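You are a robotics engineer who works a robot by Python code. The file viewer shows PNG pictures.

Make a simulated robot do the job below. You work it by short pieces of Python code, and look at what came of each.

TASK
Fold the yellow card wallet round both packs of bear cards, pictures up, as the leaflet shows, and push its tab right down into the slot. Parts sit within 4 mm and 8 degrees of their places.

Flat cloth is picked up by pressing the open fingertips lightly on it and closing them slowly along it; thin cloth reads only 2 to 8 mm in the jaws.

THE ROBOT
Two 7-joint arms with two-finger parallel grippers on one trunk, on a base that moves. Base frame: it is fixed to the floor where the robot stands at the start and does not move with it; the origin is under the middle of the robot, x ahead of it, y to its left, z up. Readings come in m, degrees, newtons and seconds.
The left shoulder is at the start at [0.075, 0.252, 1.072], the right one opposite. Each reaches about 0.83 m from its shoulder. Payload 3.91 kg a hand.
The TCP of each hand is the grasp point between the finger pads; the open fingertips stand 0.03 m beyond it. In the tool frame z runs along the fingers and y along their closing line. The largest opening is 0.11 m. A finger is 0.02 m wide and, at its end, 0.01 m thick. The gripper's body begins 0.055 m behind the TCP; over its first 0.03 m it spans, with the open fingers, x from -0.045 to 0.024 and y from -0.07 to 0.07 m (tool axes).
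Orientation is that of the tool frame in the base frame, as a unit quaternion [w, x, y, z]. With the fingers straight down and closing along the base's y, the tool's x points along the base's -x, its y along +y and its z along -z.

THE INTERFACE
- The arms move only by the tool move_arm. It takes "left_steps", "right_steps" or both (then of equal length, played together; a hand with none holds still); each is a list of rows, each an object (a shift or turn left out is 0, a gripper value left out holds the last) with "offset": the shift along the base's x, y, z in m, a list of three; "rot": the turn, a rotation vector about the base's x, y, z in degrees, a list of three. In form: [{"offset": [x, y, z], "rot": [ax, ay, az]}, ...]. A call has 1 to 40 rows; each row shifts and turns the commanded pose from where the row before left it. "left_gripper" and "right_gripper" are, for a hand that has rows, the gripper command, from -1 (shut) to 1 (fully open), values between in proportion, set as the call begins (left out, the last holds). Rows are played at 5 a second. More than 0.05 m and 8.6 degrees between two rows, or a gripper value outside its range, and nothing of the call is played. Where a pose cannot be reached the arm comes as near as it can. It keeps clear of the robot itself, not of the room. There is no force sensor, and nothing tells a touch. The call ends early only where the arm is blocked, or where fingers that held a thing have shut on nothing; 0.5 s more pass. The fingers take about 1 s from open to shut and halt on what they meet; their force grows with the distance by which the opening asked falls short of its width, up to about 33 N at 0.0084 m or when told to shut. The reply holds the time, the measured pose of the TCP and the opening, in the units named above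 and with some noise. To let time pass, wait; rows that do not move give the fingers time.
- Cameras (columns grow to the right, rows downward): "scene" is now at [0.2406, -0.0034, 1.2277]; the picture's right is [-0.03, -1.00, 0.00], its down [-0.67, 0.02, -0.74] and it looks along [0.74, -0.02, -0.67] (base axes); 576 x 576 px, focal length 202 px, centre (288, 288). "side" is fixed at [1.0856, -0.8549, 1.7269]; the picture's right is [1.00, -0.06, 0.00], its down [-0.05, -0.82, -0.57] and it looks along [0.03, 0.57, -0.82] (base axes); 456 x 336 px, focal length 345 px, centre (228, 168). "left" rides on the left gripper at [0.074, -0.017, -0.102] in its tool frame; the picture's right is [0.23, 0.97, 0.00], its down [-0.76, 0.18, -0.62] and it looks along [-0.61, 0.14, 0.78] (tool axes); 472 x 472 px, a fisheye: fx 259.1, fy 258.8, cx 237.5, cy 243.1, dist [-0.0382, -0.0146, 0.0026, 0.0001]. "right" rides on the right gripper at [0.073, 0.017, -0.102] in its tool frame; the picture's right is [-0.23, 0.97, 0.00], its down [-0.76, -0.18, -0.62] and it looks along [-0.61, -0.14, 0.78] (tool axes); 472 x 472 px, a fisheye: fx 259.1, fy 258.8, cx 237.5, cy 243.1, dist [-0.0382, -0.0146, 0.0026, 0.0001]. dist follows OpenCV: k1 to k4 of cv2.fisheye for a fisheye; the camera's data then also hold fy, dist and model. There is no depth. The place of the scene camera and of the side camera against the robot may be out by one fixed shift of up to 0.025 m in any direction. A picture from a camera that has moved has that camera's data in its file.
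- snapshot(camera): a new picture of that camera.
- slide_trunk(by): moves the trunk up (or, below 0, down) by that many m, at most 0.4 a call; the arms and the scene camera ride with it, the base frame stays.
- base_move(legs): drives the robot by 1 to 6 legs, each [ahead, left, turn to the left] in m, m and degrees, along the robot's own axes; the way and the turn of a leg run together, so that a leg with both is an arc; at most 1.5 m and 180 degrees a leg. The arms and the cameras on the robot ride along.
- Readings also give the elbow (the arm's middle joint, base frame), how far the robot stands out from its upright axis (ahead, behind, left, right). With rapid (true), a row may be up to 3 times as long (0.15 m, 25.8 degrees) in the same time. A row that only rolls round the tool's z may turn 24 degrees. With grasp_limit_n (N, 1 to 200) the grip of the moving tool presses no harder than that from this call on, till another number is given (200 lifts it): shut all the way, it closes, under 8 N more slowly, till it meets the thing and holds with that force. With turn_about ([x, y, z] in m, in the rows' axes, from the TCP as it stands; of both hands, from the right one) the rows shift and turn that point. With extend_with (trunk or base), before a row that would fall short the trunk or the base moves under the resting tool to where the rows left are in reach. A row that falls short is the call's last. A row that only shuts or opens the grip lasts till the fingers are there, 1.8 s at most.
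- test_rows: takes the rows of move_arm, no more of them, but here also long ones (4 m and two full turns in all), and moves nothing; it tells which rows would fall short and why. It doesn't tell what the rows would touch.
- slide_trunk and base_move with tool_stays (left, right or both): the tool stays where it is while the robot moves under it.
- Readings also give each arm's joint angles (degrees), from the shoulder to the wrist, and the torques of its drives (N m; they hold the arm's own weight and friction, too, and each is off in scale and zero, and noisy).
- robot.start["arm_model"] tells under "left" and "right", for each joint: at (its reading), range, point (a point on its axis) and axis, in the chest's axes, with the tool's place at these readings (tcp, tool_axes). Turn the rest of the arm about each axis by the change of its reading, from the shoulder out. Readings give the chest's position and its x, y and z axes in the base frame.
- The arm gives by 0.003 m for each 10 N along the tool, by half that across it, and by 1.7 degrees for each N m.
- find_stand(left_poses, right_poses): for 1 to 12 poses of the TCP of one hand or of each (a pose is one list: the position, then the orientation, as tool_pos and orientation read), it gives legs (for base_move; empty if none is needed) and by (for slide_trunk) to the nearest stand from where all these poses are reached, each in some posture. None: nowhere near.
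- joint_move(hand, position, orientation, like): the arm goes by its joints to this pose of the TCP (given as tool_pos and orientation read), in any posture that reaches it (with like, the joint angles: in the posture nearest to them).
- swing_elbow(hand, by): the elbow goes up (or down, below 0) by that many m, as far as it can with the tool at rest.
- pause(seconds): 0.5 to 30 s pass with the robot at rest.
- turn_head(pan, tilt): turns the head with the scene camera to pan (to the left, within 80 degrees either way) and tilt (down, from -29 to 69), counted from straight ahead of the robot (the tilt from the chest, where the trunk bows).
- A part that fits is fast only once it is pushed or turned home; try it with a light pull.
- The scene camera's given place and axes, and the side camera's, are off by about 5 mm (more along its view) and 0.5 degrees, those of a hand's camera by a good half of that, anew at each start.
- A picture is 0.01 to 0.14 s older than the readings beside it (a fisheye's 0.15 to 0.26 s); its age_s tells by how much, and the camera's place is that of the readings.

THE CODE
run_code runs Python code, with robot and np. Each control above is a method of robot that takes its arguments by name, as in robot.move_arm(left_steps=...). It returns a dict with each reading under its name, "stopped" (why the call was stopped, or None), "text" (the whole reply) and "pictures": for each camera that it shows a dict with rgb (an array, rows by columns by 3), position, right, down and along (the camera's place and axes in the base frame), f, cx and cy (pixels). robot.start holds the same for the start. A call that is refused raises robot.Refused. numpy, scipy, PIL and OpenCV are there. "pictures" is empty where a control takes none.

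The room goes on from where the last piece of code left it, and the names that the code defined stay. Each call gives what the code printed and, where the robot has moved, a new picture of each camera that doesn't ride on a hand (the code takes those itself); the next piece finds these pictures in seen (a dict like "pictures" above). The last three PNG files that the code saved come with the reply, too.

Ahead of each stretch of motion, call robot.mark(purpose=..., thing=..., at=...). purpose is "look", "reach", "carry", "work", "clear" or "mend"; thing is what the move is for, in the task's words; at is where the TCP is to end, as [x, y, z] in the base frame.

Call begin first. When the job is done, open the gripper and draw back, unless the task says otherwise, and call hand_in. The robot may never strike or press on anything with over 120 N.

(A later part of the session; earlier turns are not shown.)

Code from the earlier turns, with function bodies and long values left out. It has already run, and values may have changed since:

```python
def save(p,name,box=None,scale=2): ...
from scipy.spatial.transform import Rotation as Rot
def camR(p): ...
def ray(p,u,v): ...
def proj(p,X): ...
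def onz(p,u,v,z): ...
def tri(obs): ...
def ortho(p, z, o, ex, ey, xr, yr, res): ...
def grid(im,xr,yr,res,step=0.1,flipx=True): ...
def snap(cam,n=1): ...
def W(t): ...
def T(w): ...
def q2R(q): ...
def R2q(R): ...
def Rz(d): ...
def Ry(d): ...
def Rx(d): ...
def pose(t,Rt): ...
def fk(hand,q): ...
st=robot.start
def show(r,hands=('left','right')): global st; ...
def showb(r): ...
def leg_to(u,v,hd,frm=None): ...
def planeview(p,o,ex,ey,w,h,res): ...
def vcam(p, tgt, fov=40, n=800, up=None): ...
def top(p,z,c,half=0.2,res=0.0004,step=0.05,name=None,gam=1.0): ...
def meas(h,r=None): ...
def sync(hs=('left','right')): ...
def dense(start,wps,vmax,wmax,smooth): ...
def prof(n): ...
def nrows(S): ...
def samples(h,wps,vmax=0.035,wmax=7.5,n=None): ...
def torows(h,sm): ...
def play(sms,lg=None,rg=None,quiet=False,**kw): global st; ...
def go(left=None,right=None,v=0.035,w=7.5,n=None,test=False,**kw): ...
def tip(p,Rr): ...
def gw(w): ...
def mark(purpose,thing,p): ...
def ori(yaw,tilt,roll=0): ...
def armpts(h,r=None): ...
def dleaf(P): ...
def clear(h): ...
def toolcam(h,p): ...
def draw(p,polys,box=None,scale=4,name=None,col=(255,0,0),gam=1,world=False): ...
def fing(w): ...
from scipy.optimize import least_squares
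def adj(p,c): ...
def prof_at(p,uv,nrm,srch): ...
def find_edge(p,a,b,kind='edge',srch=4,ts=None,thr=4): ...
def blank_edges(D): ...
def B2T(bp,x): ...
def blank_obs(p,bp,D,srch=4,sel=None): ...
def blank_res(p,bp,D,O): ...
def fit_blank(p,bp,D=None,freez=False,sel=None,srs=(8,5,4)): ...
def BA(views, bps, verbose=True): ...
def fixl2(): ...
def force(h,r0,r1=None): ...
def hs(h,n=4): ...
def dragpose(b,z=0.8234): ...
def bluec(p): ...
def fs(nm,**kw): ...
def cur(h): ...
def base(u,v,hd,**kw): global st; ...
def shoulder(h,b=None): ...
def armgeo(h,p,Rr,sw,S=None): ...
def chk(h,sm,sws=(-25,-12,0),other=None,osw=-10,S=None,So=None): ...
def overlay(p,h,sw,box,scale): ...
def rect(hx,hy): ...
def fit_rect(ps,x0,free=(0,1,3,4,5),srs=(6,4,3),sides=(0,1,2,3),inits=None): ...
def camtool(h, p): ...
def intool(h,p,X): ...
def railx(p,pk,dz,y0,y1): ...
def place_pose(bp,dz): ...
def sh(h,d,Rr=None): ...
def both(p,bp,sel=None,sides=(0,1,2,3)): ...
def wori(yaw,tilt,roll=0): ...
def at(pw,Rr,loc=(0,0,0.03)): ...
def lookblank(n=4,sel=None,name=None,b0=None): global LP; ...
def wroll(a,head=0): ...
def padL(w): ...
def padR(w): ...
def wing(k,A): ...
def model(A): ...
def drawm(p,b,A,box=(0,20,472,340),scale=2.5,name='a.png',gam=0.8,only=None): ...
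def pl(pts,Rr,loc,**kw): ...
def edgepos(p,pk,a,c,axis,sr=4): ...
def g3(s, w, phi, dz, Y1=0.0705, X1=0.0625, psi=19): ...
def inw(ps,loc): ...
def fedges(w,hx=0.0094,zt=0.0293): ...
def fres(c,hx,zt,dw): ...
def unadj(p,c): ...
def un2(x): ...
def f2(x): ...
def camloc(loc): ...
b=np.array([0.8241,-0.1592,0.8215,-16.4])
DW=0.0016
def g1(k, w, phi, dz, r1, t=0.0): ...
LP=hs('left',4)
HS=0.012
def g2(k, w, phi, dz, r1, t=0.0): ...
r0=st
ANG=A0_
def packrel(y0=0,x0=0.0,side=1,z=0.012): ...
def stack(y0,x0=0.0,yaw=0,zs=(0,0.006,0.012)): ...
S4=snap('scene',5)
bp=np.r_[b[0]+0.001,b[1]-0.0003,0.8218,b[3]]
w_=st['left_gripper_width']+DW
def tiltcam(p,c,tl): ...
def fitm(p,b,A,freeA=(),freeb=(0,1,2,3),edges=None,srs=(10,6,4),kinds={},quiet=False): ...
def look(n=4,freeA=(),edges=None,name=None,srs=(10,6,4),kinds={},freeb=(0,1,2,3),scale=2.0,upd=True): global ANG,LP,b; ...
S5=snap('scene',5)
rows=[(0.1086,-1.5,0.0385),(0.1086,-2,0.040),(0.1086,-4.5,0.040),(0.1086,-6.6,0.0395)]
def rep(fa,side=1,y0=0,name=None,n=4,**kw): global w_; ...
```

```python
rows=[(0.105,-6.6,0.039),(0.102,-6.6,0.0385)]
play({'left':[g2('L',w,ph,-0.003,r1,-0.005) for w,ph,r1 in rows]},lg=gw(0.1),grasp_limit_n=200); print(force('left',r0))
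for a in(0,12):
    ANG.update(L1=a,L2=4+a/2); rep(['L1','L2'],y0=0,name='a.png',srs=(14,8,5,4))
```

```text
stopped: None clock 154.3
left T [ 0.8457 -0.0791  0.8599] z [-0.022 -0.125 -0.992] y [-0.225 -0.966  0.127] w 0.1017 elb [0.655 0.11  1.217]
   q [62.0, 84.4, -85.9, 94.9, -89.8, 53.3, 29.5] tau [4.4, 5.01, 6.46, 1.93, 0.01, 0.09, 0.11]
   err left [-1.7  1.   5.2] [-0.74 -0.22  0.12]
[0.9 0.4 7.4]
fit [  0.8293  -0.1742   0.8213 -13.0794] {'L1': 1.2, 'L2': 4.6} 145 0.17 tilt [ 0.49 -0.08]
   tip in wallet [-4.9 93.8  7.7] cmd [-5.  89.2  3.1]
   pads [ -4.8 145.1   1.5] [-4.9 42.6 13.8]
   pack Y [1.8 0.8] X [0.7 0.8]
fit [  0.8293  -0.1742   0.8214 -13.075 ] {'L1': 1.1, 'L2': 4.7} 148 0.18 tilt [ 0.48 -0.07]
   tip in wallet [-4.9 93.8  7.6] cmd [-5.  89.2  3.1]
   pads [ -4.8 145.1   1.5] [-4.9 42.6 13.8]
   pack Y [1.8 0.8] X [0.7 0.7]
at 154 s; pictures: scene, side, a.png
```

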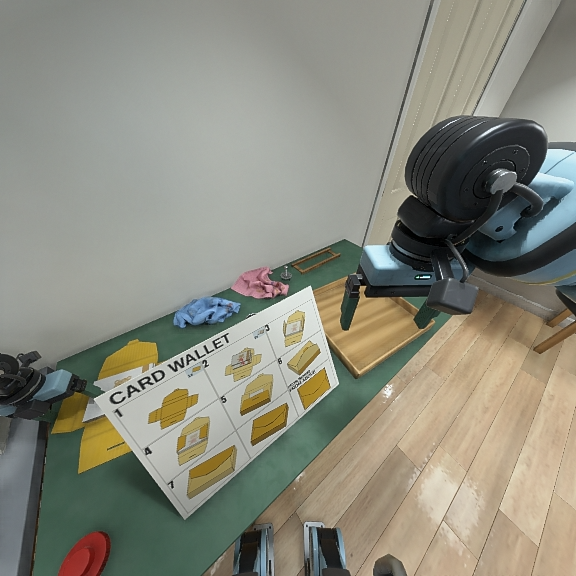

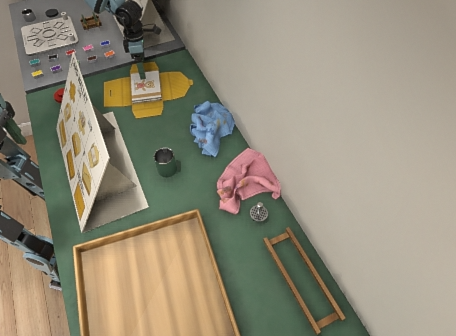

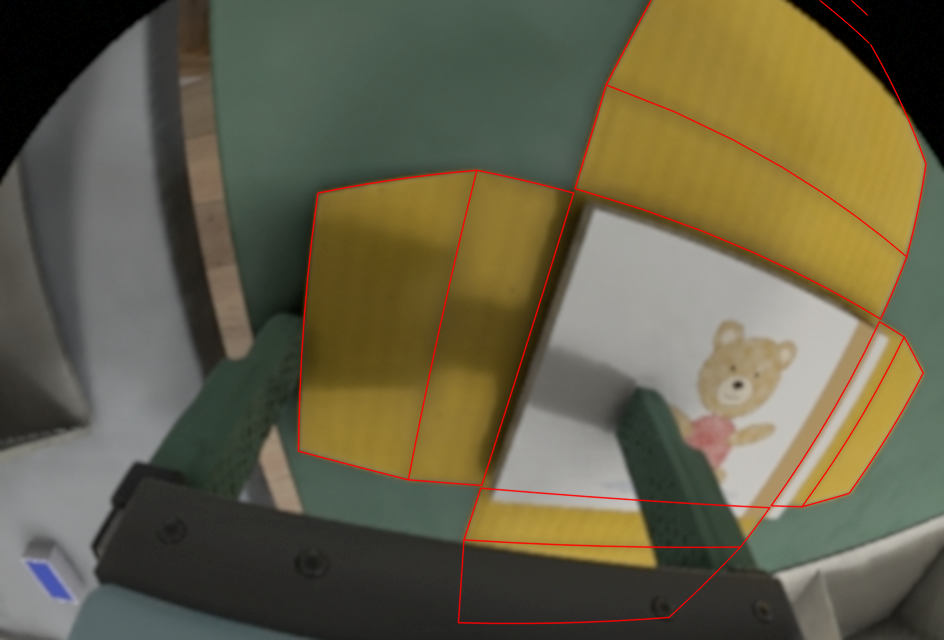

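```python
rows=[(0.0995,-6.5,0.0372),(0.0995,-5.6,0.0362),(0.0995,-3.8,0.0356),(0.0995,-2,0.035)]
play({'left':[g2('L',w,ph,-0.003,r1,-0.005) for w,ph,r1 in rows]},lg=gw(0.0965)); print(force('left',r0))
for a in(0,14):
    ANG.update(L1=a,L2=4+a/2); rep(['L1','L2'],y0=0.001,name='a.png',srs=(14,8,5,4))
```

```text
stopped: None clock 155.4
left T [ 0.8438 -0.0858  0.863 ] z [-0.007 -0.048 -0.999] y [-0.223 -0.974  0.048] w 0.0964 elb [0.659 0.107 1.212]
   q [63.1, 83.3, -85.5, 97.2, -96.4, 57.4, 36.3] tau [5.13, 3.37, 6.75, 2.55, 0.06, -0.54, 0.12]
   err left [-2.1  0.9  4. ] [-0.81 -0.07  0.31]
[-0.6  2.8  9.4]
fit [  0.828   -0.1793   0.8214 -13.0188] {'L1': 5.0, 'L2': 7.9} 147 0.19 tilt [-0.22 -0.13]
   tip in wallet [-4.9 95.4 10.9] cmd [-5.  84.7  7.3]
   pads [ -4.9 144.3   8.3] [-4.8 46.4 13.6]
   pack Y [5.6 4.8] X [0.9 1.1]
fit [  0.828   -0.1794   0.8213 -13.0295] {'L1': 5.5, 'L2': 7.3} 146 0.19 tilt [-0.18 -0.16]
   tip in wallet [-4.9 95.4 11.1] cmd [-5.  84.7  7.3]
   pads [ -4.9 144.3   8.4] [-4.8 46.5 13.7]
   pack Y [5.7 4.7] X [0.9 1.1]
at 155 s; pictures: scene, side, a.png
```

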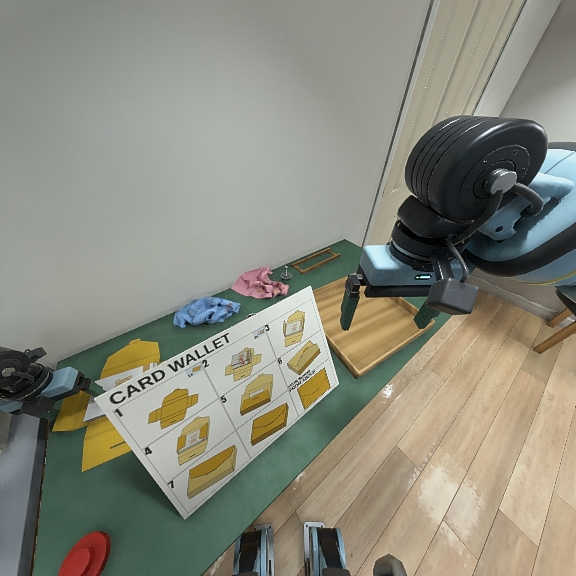

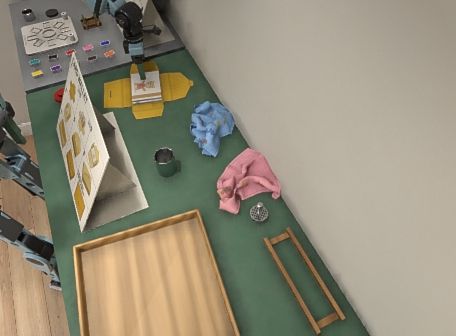

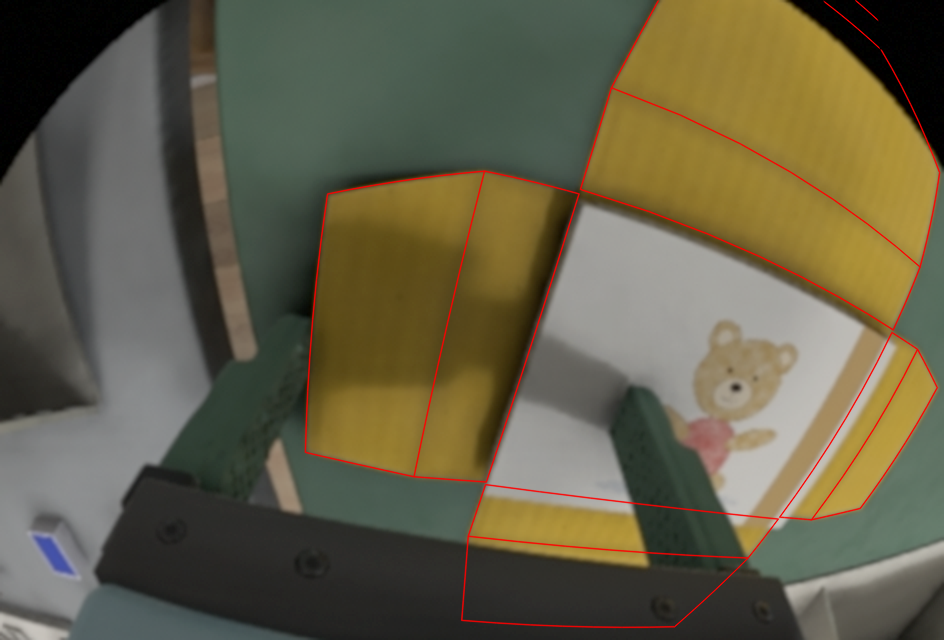

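```python
def g2geo(gam,r0_=0.0769,L=0.0678,e=0.003):
    E=np.array([r0_+L*np.cos(np.radians(gam)),L*np.sin(np.radians(gam))]); return E
def g2solve(E,Yi,e=0.003):
    ph=0.
    for i in range(20):
        w=(E[0]+e*np.sin(ph)-Yi)/np.cos(ph); ph=np.arcsin((E[1]-e*np.cos(ph)-HS)/(w+(0.01 if ph>0 else 0)))
    return w,np.degrees(ph)
gs=[13,16.5,20,23.5,27,30,33,36,39,42,45,47.5,50,52.5,55]
rows=[]
for i,g_ in enumerate(gs):
    f_=(i+1)/len(gs); w,ph=g2solve(g2geo(g_),0.0458-0.004*f_); rows.append((w+0.001,ph+0.4,0.035-0.004*f_-0.001*min(1,3*f_)))
print(np.round(rows,4)[[0,4,9,14]])
play({'left':[g2('L',w,ph,-0.003,r1,-0.005) for w,ph,r1 in rows]},lg=gw(rows[-1][0]-0.001-DW+0.001),grasp_limit_n=5); print(force('left',r0))
ANG.update(L1=48,L2=10); b[:2]+=[0,-0.002]; rep(['L1','L2'],y0=0.001,name='a.png',srs=(14,8,5,4))
```

```text
[[ 0.0984  0.5342  0.0345]
 [ 0.0954  9.1141  0.0327]
 [ 0.0904 18.2782  0.0313]
 [ 0.0847 26.2487  0.03  ]]
stopped: None clock 158.8
left T [ 0.8359 -0.1192  0.8845] z [ 0.101  0.424 -0.9  ] y [-0.2   -0.878 -0.436] w 0.0833 elb [0.698 0.052 1.191]
   q [71.8, 70.9, -91.5, 103.4, -119.7, 87.9, 60.7] tau [6.01, 3.01, 6.62, 1.8, 0.3, -0.7, 0.06]
   err left [-2.8 -2.2  3.6] [-0.46 -0.12  0.25]
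[0.  1.6 6. ]
fit [  0.8273  -0.1877   0.8214 -12.939 ] {'L1': 44.3, 'L2': -48.5} 109 0.24 tilt [ 1.22 -0.57]
   tip in wallet [-7.2 80.8 38.5] cmd [-5.  68.  32.1]
   pads [ -7.5 118.6  57.7] [-6.8 42.9 19.2]
   pack Y [4.8 4.1] X [-1.2 -1.1]
at 159 s; pictures: scene, side, a.png
```

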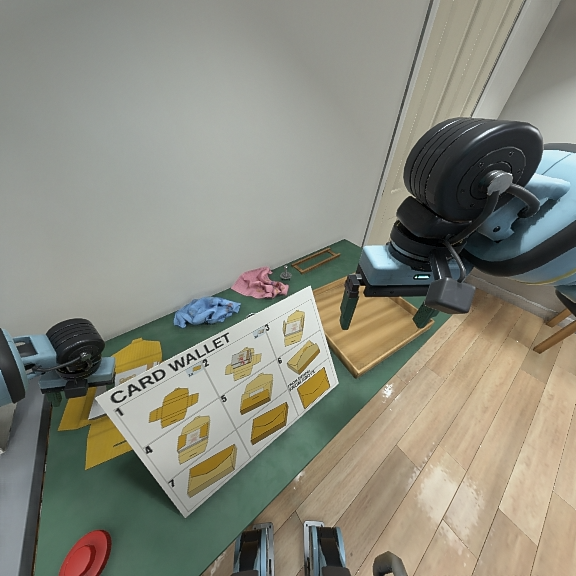

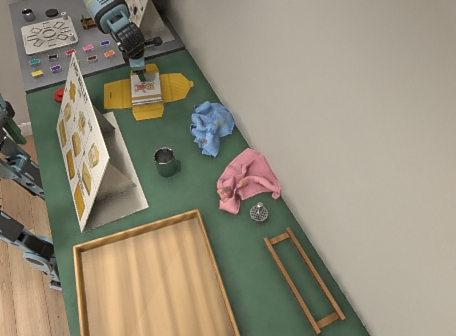

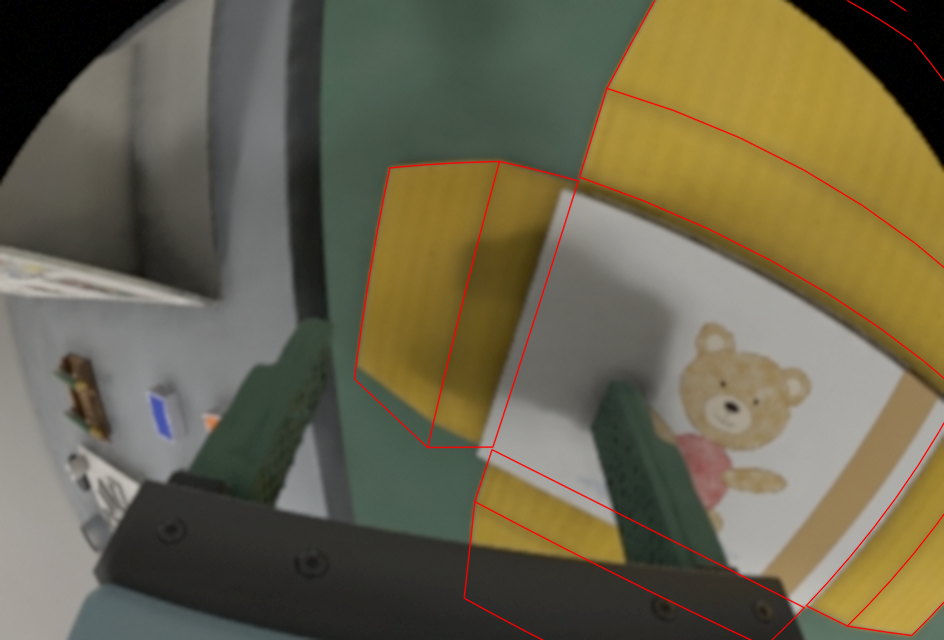

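```python
for a in((0,5),(12,8),(22,5)):
    ANG.update(L1=a[0],L2=a[1]); rep(['L1','L2'],y0=0.004,srs=(14,8,5,4),name='a.png' if a[0]==12 else None)
S5=snap('scene',5)
save(np.hstack([vcam(S4,[0.82,-0.07,0.83],11,500)['rgb'],vcam(S5,[0.82,-0.08,0.83],11,500)['rgb']]),'b.png',None,1)
```

```text
fit [  0.8263  -0.1882   0.8224 -12.8067] {'L1': -0.6, 'L2': 5.5} 116 0.12 tilt [ 0.39 -0.47]
   tip in wallet [-6.  82.  36.4] cmd [-5.  68.  32.1]
   pads [ -6.2 120.1  55.1] [-5.8 43.9 17.7]
   pack Y [5.2 4.4] X [-0.2 -0.3]
fit [  0.8264  -0.1882   0.8224 -12.8109] {'L1': -0.5, 'L2': 5.3} 115 0.11 tilt [ 0.38 -0.45]
   tip in wallet [-6.  82.  36.5] cmd [-5.  68.  32.1]
   pads [ -6.2 120.1  55.2] [-5.8 43.9 17.8]
   pack Y [5.2 4.4] X [-0.2  0.5]
fit [  0.8263  -0.1882   0.8224 -12.84  ] {'L1': -0.9, 'L2': 5.9} 117 0.12 tilt [ 0.33 -0.38]
   tip in wallet [-5.9 82.  36.3] cmd [-5.  68.  32.1]
   pads [ -6.1 120.2  55. ] [-5.7 43.9 17.7]
   pack Y [5.3 4.4] X [-0.   0.6]
at 159 s; pictures: a.png, b.png
```

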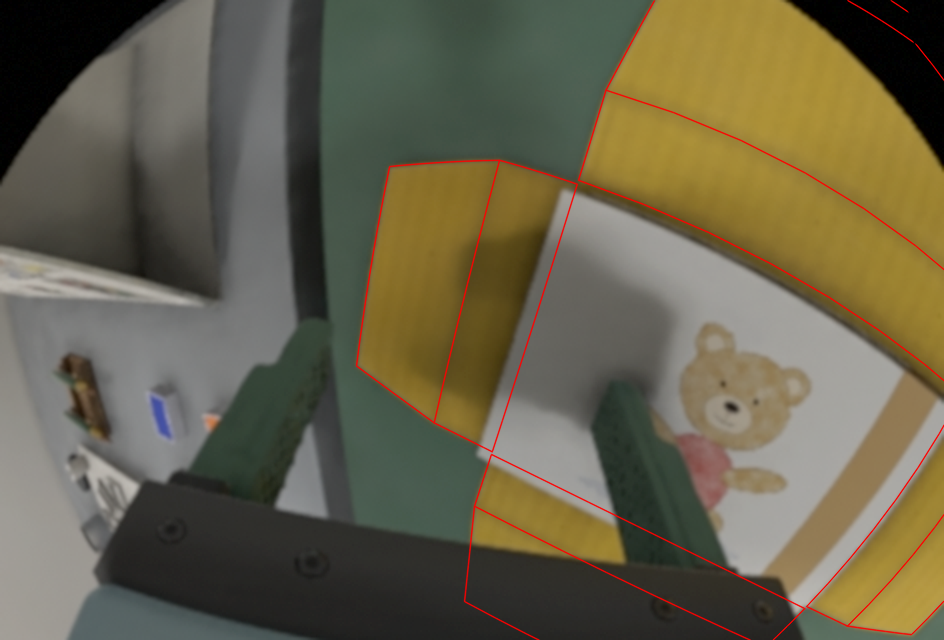

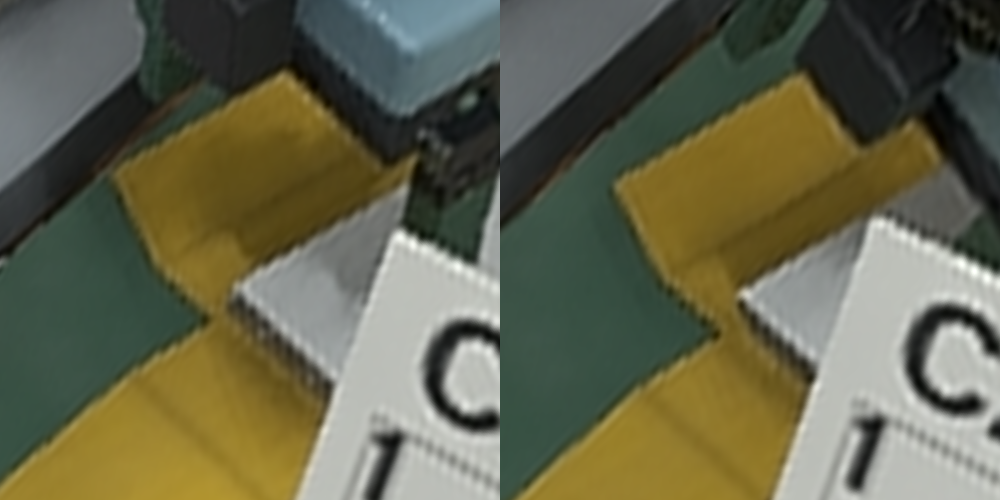

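```python
bp=np.r_[b[0]+0.002,b[1]+0.0003,0.8218,b[3]-0.2]; ANG.update(L1=0,L2=5)
sm=samples('left',[sh('left',[0,0,0.008]),g2('L',0.1116,5,0.006,0.037,0),g2('L',0.1116,-6,0.003,0.0365,0)],0.008,8)
play({'left':sm[:2]},quiet=True); play({'left':sm[2:]},lg=1,grasp_limit_n=200); r0=st
rep(['L1','L2'],y0=0.004)
```

```text
stopped: None clock 161.2
left T [ 0.8488 -0.0935  0.861 ] z [-0.026 -0.103 -0.994] y [-0.225 -0.969  0.106] w 0.1096 elb [0.659 0.102 1.213]
   q [64.7, 82.2, -87.6, 95.0, -92.3, 55.6, 33.0] tau [7.27, 6.7, 9.73, 1.38, 0.13, -0.11, 0.01]
   err left [-1.   1.7  0.2] [-0.06  0.12 -0.07]
fit [  0.8274  -0.1858   0.8221 -12.8368] {'L1': 1.0, 'L2': 3.7} 150 0.2 tilt [ 0.91 -0.08]
   tip in wallet [ 0.8 90.5  9.9] cmd [-0.  92.   9.2]
   pads [  1.  145.9   5. ] [ 0.5 35.2 14.9]
   pack Y [6.5 3.9] X [0.5 0.7]
at 161 s; pictures: scene, side
```

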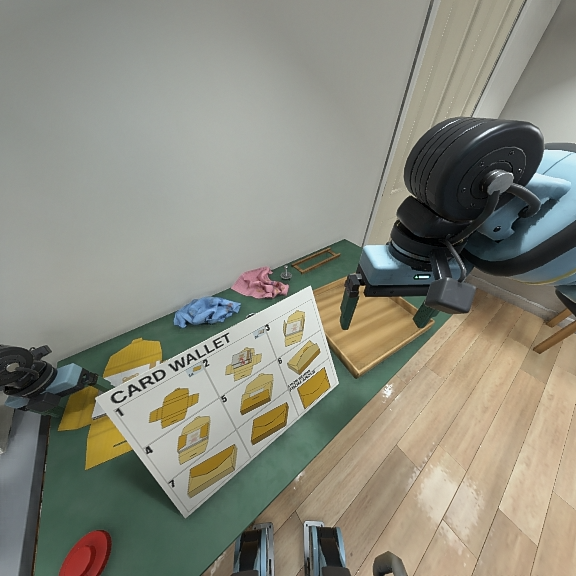

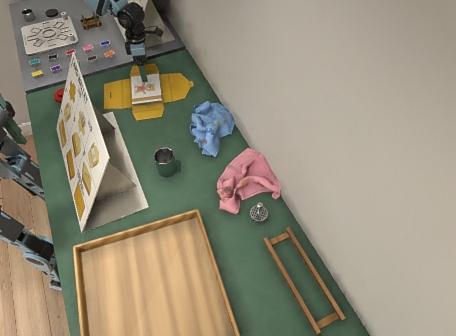

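```python
go(left=[g2('L',0.1116,-5.5,-0.0065,0.0372,0)],n=3,quiet=True); print(force('left',r0))
go(left=[g2('L',0.109,-5.3,-0.0065,0.0355,0)],n=3,lg=gw(0.082),grasp_limit_n=7); print(force('left',r0))
rep(['L1','L2'],y0=0.005,name='a.png')
```

```text
[-0.6 -0.3 16.5]
stopped: None clock 162.7
left T [ 0.849  -0.0954  0.8588] z [-0.022 -0.11  -0.994] y [-0.225 -0.968  0.112] w 0.1087 elb [0.663 0.103 1.211]
   q [64.2, 82.1, -87.5, 94.7, -91.9, 54.7, 32.6] tau [3.15, 1.62, 5.27, 3.5, 0.42, -0.16, 0.21]
   err left [-0.2  2.3  6.7] [-1.17  0.06 -0.05]
[ 2.1  4.2 15.1]
fit [  0.827   -0.1864   0.8231 -12.9343] {'L1': 0.3, 'L2': 6.4} 151 0.15 tilt [ 0.43 -0.26]
   tip in wallet [ 0.7 90.1  7.6] cmd [-0.  89.8  0.5]
   pads [  0.8 144.9   1.7] [ 0.6 35.3 13.4]
   pack Y [6.8 4.1] X [0.7 1. ]
at 163 s; pictures: scene, side, a.png
```

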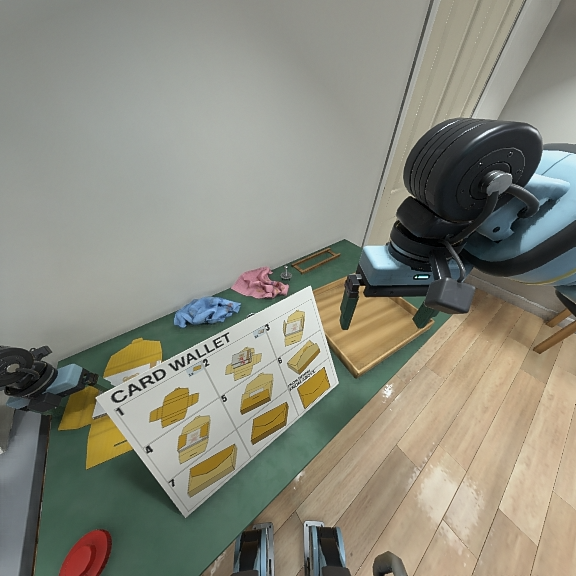

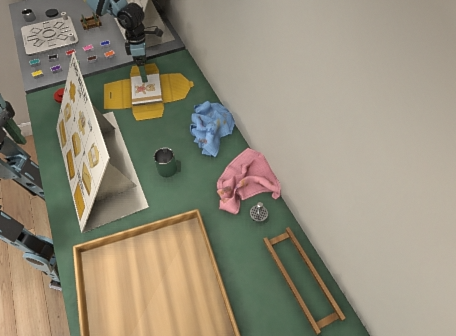

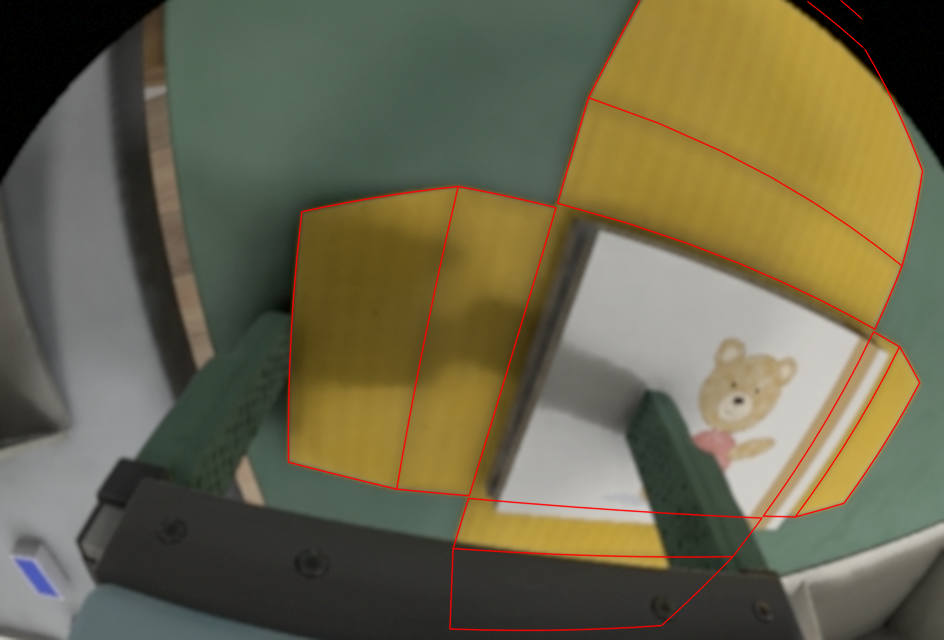

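```python
rep(['L1','L2'],name='a.png')
print(force('left',r0), st['left_gripper_width'])
```

```text
fit [  0.8265  -0.1866   0.8217 -12.8465] {'L1': 0.8, 'L2': 6.2} 142 0.17 tilt [ 0.48 -0.2 ]
   tip in wallet [ 0.7 90.2  7.8] cmd [-0.  89.8  0.5]
   pads [  0.8 145.1   2.1] [ 0.7 35.4 13.5]
   pack Y [-4.5 -3. ] X [0.8 1. ]
[ 2.1  4.2 15.1] 0.1087
at 165 s; pictures: a.png
```

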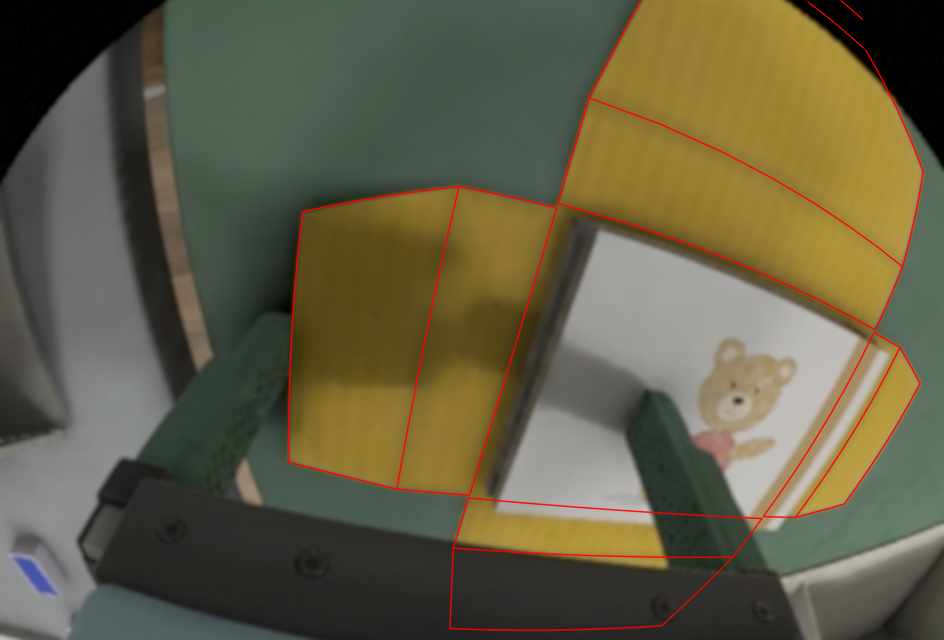

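```python
def g2path(k,g0,g1_,n,Yi=0.0355,dz=-0.0065,**kw):
    P=[]
    for g in g0+(g1_-g0)*prof(n):
        w,ph=g2solve(g2geo(g,**kw),Yi); P.append(g2(k,w,ph,dz,Yi)); 
    print('end w,phi',round(w,4),round(ph,1)); return P
print(g2solve(g2geo(4.3),0.0355))
P=g2path('L',4.3,19,8)
mark('work','left side wall of the wallet',P[-1][0])
play({'left':P})
print(force('left',r0))
rep(['L1','L2'],name='a.png',srs=(24,12,6,4))
```

```text
(np.float64(0.10918714395796253), np.float64(-5.204300983485734))
end w,phi 0.1059 3.5
stopped: None clock 167.4
left T [ 0.8457 -0.1034  0.8679] z [ 0.014  0.04  -0.999] y [-0.219 -0.975 -0.042] w 0.1014 elb [0.669 0.09  1.209]
   q [66.4, 80.0, -87.3, 98.7, -103.1, 63.3, 43.9] tau [3.12, 2.56, 4.57, 2.45, 0.16, -0.85, 0.21]
   err left [-2.1  0.2  6.8] [-1.15 -0.05  0.38]
[-0.9  3.1 18.1]
fit [  0.8261  -0.1872   0.823  -12.8005] {'L1': 2.1, 'L2': 31.7} 130 0.17 tilt [ 0.49 -0.11]
   tip in wallet [ 0.9 87.9 17.1] cmd [-0.  88.3  9.3]
   pads [  0.8 139.3  19.8] [ 1.  36.5 14.4]
   pack Y [-3.4 -4.1] X [1.1 1.3]
at 168 s; pictures: scene, side, a.png
```

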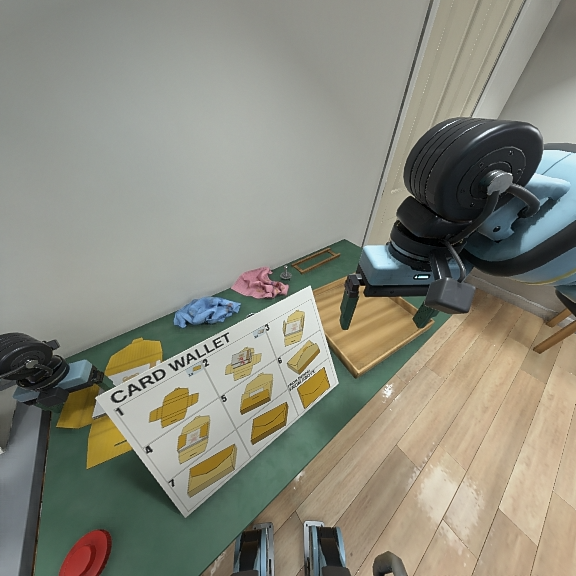

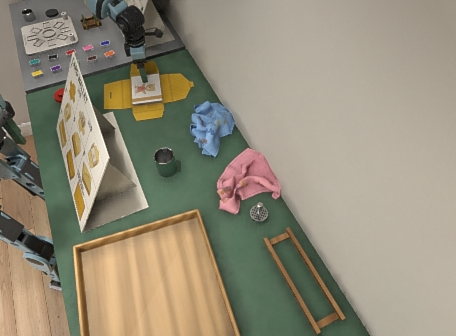

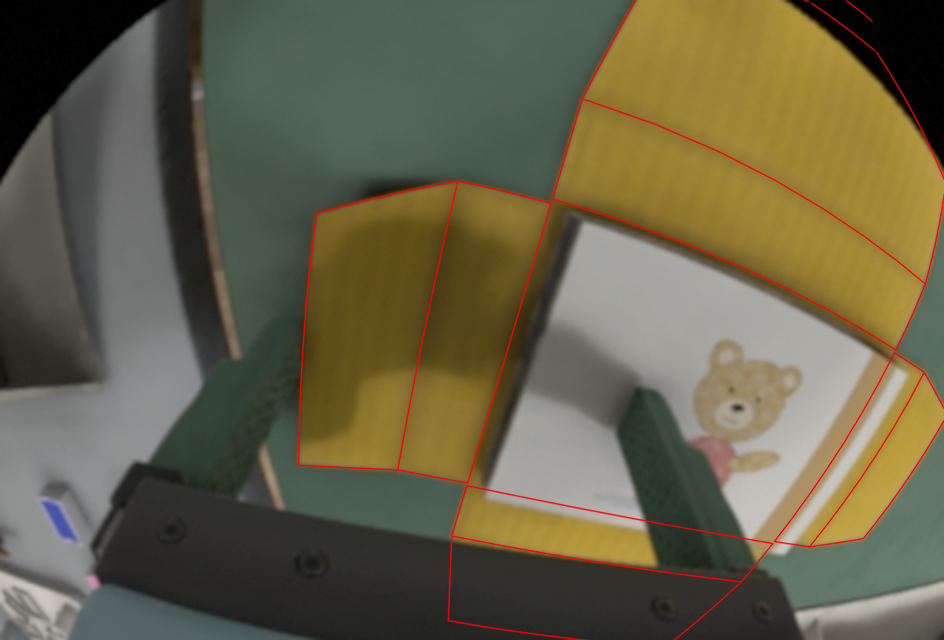

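```python
def wp_path(k,a,c,n,Yi=0.0355,dz=-0.0065,dz1=None,lin=False):
    dz1=dz if dz1 is None else dz1
    return [g2(k,a[0]+(c[0]-a[0])*t,a[1]+(c[1]-a[1])*t,dz+(dz1-dz)*t,Yi) for t in (np.arange(1,n+1)/n if lin else prof(n))]
P=wp_path('L',(0.1059,3.5),(0.0965,9.5),7,lin=True)
mark('work','left side wall of the wallet',P[-1][0])
play({'left':P})
print(force('left',r0))
ANG['L2']=50
rep(['L1','L2'],name='a.png',srs=(24,12,6,4))
```

```text
stopped: None clock 169.7
left T [ 0.8454 -0.1111  0.8724] z [ 0.036  0.143 -0.989] y [-0.216 -0.965 -0.148] w 0.0841 elb [0.678 0.084 1.202]
   q [67.7, 77.5, -87.3, 100.5, -109.0, 70.2, 49.9] tau [3.8, 3.21, 5.43, 1.73, 0.15, -0.32, 0.02]
   err left [-0.5  0.7  5.9] [-1.02  0.02  0.4 ]
[-0.   0.5 13.1]
fit [  0.8265  -0.1872   0.8233 -12.85  ] {'L1': 2.9, 'L2': 64.6} 128 0.17 tilt [ 0.91 -0.08]
   tip in wallet [ 0.9 81.8 22.5] cmd [-0.  83.1 15.1]
   pads [  0.8 124.1  29.6] [ 1.  39.5 15.5]
   pack Y [ 0.4 -0.7] X [1.1 1. ]
at 170 s; pictures: scene, side, a.png
```

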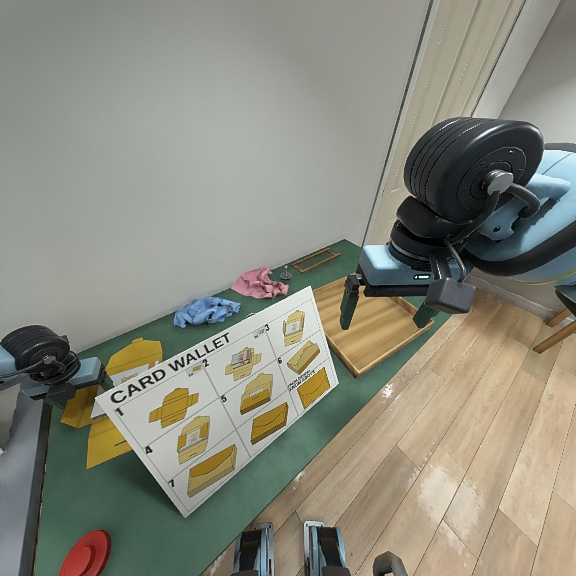

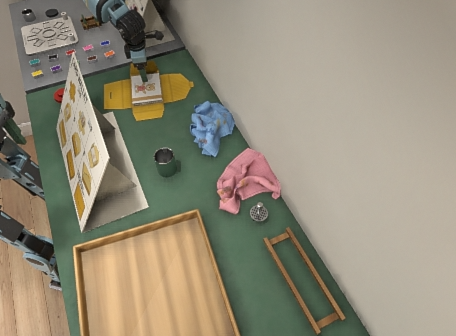

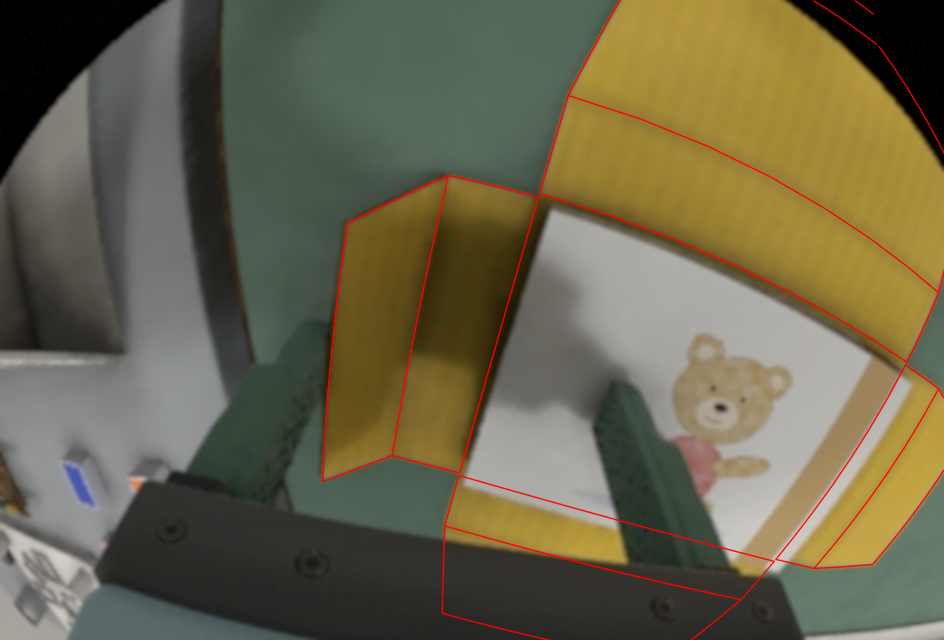

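```python
r=robot.snapshot(camera='left'); print(r.get('left_gripper_width'),r['text'][:200])
def arcwp(th,Rad,Yi,e,c0=0.0769,zi=0.0135):
    E=np.array([c0+Rad*np.cos(np.radians(th)),Rad*np.sin(np.radians(th))])
    def f(x):
        w,ph=x; P_=np.array([Yi,zi+0.01*max(0,np.sin(ph))])+w*np.array([np.cos(ph),np.sin(ph)])+e*np.array([-np.sin(ph),np.cos(ph)]); return (P_-E)*1000
    x=least_squares(f,[0.07,0.3]).x; return x[0],np.degrees(x[1])
for th in (40,50,60,70,80,90,96,100): print(th,np.round(arcwp(th,0.058,0.0385,0.0085),4))
P=[g2('L',*arcwp(th,0.058,0.0375,0.0085),-0.0055,0.0375) for th in np.linspace(44,98,12)]
chk('left',P)
print(robot.test_rows(left_steps=torows('left',P))['text'])
print([j['range'] for j in robot.start['arm_model']['left']['joints']] if 'joints' in robot.start['arm_model']['left'] else robot.start['arm_model']['left'].keys())
```

```text
None taken
40 [0.0853 9.2931]
50 [ 0.0804 14.546 ]
60 [ 0.0747 19.8274]
70 [ 0.0683 25.1634]
80 [ 0.0613 30.5908]
90 [ 0.0538 36.1663]
96 [ 0.049  39.6198]
100 [ 0.0458 41.9856]
sw -25 leaf 0.077 (row 11 pt 19) other arm 0.380 (row 0) ext 0.472
sw -12 leaf 0.081 (row 11 pt 19) other arm 0.380 (row 0) ext 0.472
sw 0 leaf 0.082 (row 11 pt 19) other arm 0.380 (row 0) ext 0.472
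every row is in reach
dict_keys(['at', 'range', 'point', 'axis', 'slides', 'tcp', 'tool_axes'])
at 170 s; pictures: scene, side
```

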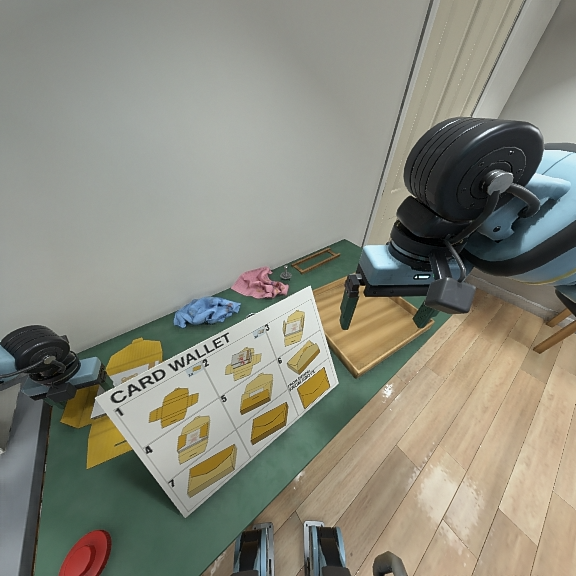

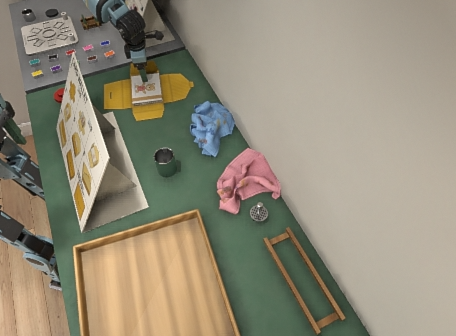

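```python
def arcpath(k,th0,th1,Y0,Y1,n,Rad=0.058,e=0.0085,dz=-0.006,c0=0.0769):
    P=[]
    for t in np.arange(1,n+1)/n:
        Yi=Y0+(Y1-Y0)*t; w,ph=arcwp(th0+(th1-th0)*t,Rad,Yi,e,c0); P.append(g2(k,w,ph+1,dz,Yi))
    return P,w
P,w=arcpath('L',40,65,0.0405,0.0388,5)
mark('work','left side wall of the wallet',P[-1][0])
play({'left':P},lg=gw(w-0.0008))
print(force('left',r0))
ANG['L1']=25; ANG['L2']=67
rep(['L1','L2'],side=-1,name='a.png',srs=(24,12,6,4))
```

```text
stopped: None clock 171.2
left T [ 0.8423 -0.1301  0.8817] z [ 0.088  0.381 -0.92 ] y [-0.198 -0.899 -0.391] w 0.0715 elb [0.703 0.044 1.193]
   q [73.2, 70.1, -92.5, 101.8, -117.8, 85.4, 60.2] tau [5.36, -0.23, 5.38, 2.79, 0.88, -1.91, 0.17]
   err left [ 0.7 -0.2  8.1] [-0.59 -0.08  0.53]
[ 0.5  5.4 13.8]
fit [  0.8261  -0.1887   0.8223 -12.6449] {'L1': -1.9, 'L2': 39.2} 119 0.14 tilt [ 0.02 -0.57]
   tip in wallet [ 0.8 73.9 31.4] cmd [ 0.  71.5 24.3]
   pads [  0.6 107.5  45.8] [ 1.  40.2 17. ]
   pack Y [1.9 1.6] X [1.1 2. ]
at 171 s; pictures: scene, side, a.png
```

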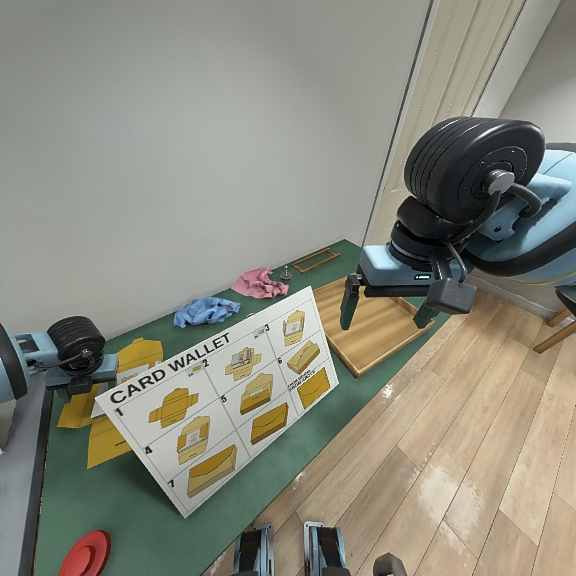

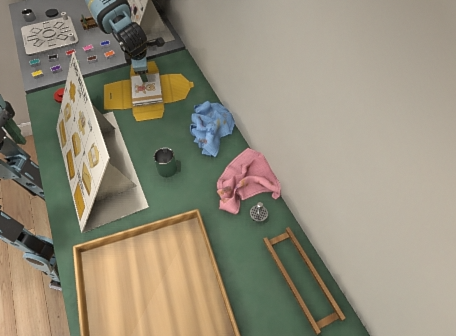

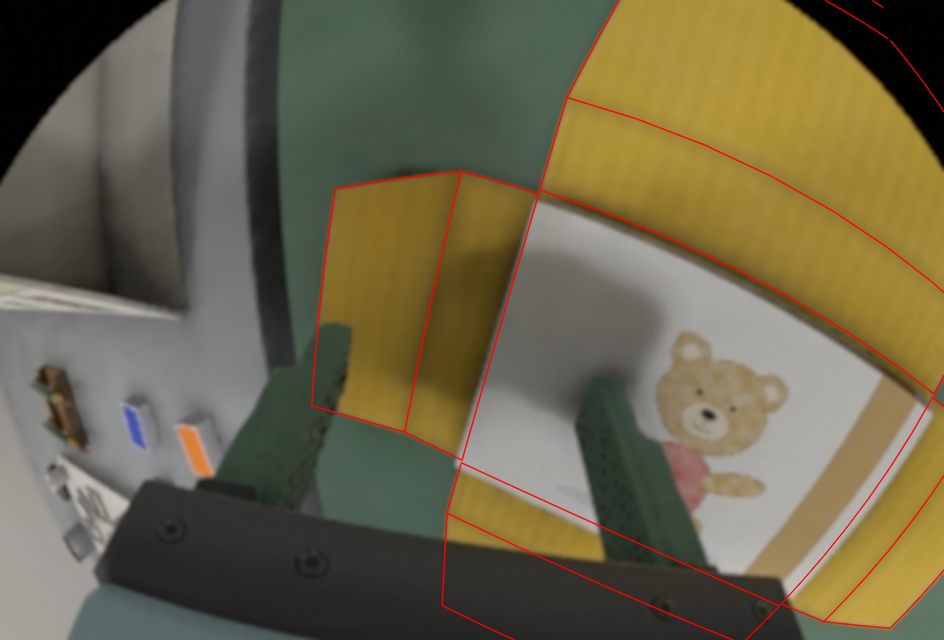

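```python
import time
time.sleep(1.5)
rep(['L1','L2'],side=-1,srs=(12,6,4))
time.sleep(1.5)
rep(['L1','L2'],side=-1,srs=(12,6,4))
ANG['L1']=0
rep(['L2'],side=1,srs=(12,6,4))
p=snap('scene',6)
save(vcam(p,[0.57,-0.45,0.96],fov=62,n=1100),'b.png',None,1)
```

```text
fit [  0.826   -0.1886   0.8223 -12.6445] {'L1': -1.9, 'L2': 39.3} 119 0.14 tilt [ 0.03 -0.57]
   tip in wallet [ 0.8 73.8 31.4] cmd [ 0.  71.5 24.3]
   pads [  0.6 107.4  45.8] [ 1.  40.2 17.1]
   pack Y [1.9 1.6] X [1.1 2. ]
fit [  0.8261  -0.1886   0.8223 -12.6427] {'L1': -1.7, 'L2': 38.9} 114 0.15 tilt [ 0.04 -0.59]
   tip in wallet [ 0.8 73.8 31.5] cmd [ 0.  71.5 24.3]
   pads [  0.6 107.4  45.8] [ 1.  40.2 17.1]
   pack Y [1.9 1.6] X [1.1 2. ]
fit [  0.8261  -0.1886   0.822  -12.5717] {'L2': 36.9} 117 0.16 tilt [ 0.27 -0.59]
   tip in wallet [ 0.8 73.6 32.1] cmd [ 0.  71.5 24.3]
   pads [  0.7 107.2  46.6] [ 0.9 40.1 17.6]
   pack Y [1.8 0.8] X [1.  1.6]
at 171 s; pictures: b.png
```

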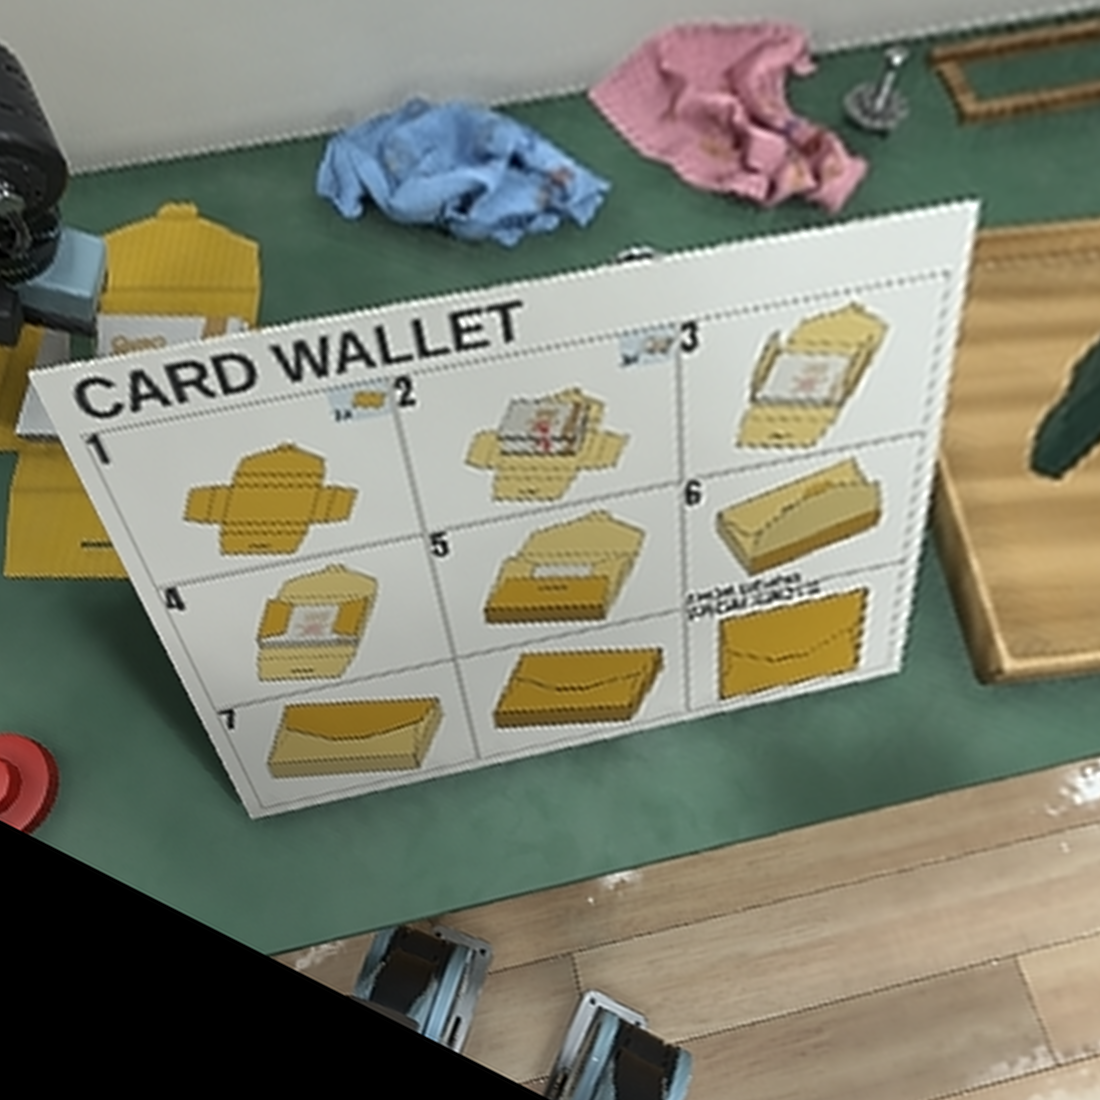

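```python
def tipwp(P_,Yi,zi=0.0135):
    def f(x):
        w,ph=x; return (np.array([Yi,zi+0.01*max(0,np.sin(ph))])+w*np.array([np.cos(ph),np.sin(ph)])-P_)*1000
    x=least_squares(f,[0.07,0.1]).x; return x[0],np.degrees(x[1])
def tippath(k,pts,n,dz=-0.006,dph=0.5,dY=0.0,t=0.0):
    # pts: (outer Y, outer z, inner Y) in mm; rows even in opening
    pts=np.array(pts,float)/1000; wp=np.array([tipwp(q[:2],q[2]) for q in pts]); s=np.r_[0,np.cumsum(np.maximum(np.abs(np.diff(wp[:,0])),1e-4))]
    Q=np.array([[np.interp(x,s,pts[:,j]) for j in range(3)] for x in np.arange(1,n+1)/n*s[-1]]); P=[]
    for q in Q:
        w,ph=tipwp(q[:2],q[2]); P.append(g2(k,w,ph+dph,dz,q[2]+dY,t))
    return P,w
P0=g2('L',0.1113,-5,-0.006,0.031)
mark('mend','left side wall of the wallet',P0[0])
play({'left':[g2('L',0.0715,22,0.001,0.0388),g2('L',0.0715,19,0.005,0.040)]},quiet=True)
go(left=[g2('L',0.1113,6,0.011,0.035),g2('L',0.1113,-3,0.004,0.033),P0],n=7,lg=1,grasp_limit_n=200)
print(force('left',r0))
rep(['L1','L2'],side=-1,srs=(12,6,4))
P,w=tippath('L',[(142,3.7,31),(126,4,31)],7)
mark('work','left side wall of the wallet',P[-1][0])
play({'left':P},lg=gw(w-0.0012),grasp_limit_n=7)
print(force('left',r0))
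ANG['L2']=58
rep(['L1','L2'],side=-1,name='a.png',srs=(24,12,6,4))
```

```text
stopped: None clock 174.9
left T [ 0.8475 -0.1     0.8578] z [-0.025 -0.113 -0.993] y [-0.227 -0.967  0.116] w 0.1093 elb [0.662 0.1   1.209]
   q [66.0, 81.9, -89.2, 95.0, -91.9, 54.7, 33.1] tau [2.83, 2.65, 4.97, 1.94, -0.42, -0.49, 0.13]
   err left [-0.9  1.1  5. ] [-1.65  0.3  -0.17]
[-1.8  2.6 18.9]
fit [  0.8266  -0.1905   0.822  -12.7925] {'L1': 1.3, 'L2': 33.6} 143 0.17 tilt [ 1.42 -0.17]
   tip in wallet [ 0.3 89.5  8.7] cmd [ 0.  86.4  1.1]
   pads [  0.7 144.7   3.6] [-0.2 34.3 13.7]
   pack Y [-8.9 -8.5] X [0.3 0.4]
stopped: None clock 176.4
left T [ 0.8459 -0.1074  0.8606] z [-0.024 -0.112 -0.993] y [-0.221 -0.968  0.114] w 0.0942 elb [0.665 0.098 1.21 ]
   q [66.1, 81.4, -88.9, 95.8, -92.8, 55.0, 35.0] tau [3.32, 1.83, 4.81, 1.68, -0.4, -0.34, 0.19]
   err left [-0.7  1.3  7.3] [-1.33  0.23  0.18]
[-1.6  2.8 18.9]
fit [  0.8264  -0.1889   0.822  -12.7482] {'L1': 2.6, 'L2': 47.8} 137 0.15 tilt [ 0.46 -0.31]
   tip in wallet [ 0.4 81.8  8.7] cmd [ 0.  78.5  1.7]
   pads [  0.6 129.4   3.6] [ 0.2 34.2 13.8]
   pack Y [-8.7  7.2] X [0.6 0.7]
at 176 s; pictures: scene, side, a.png
```

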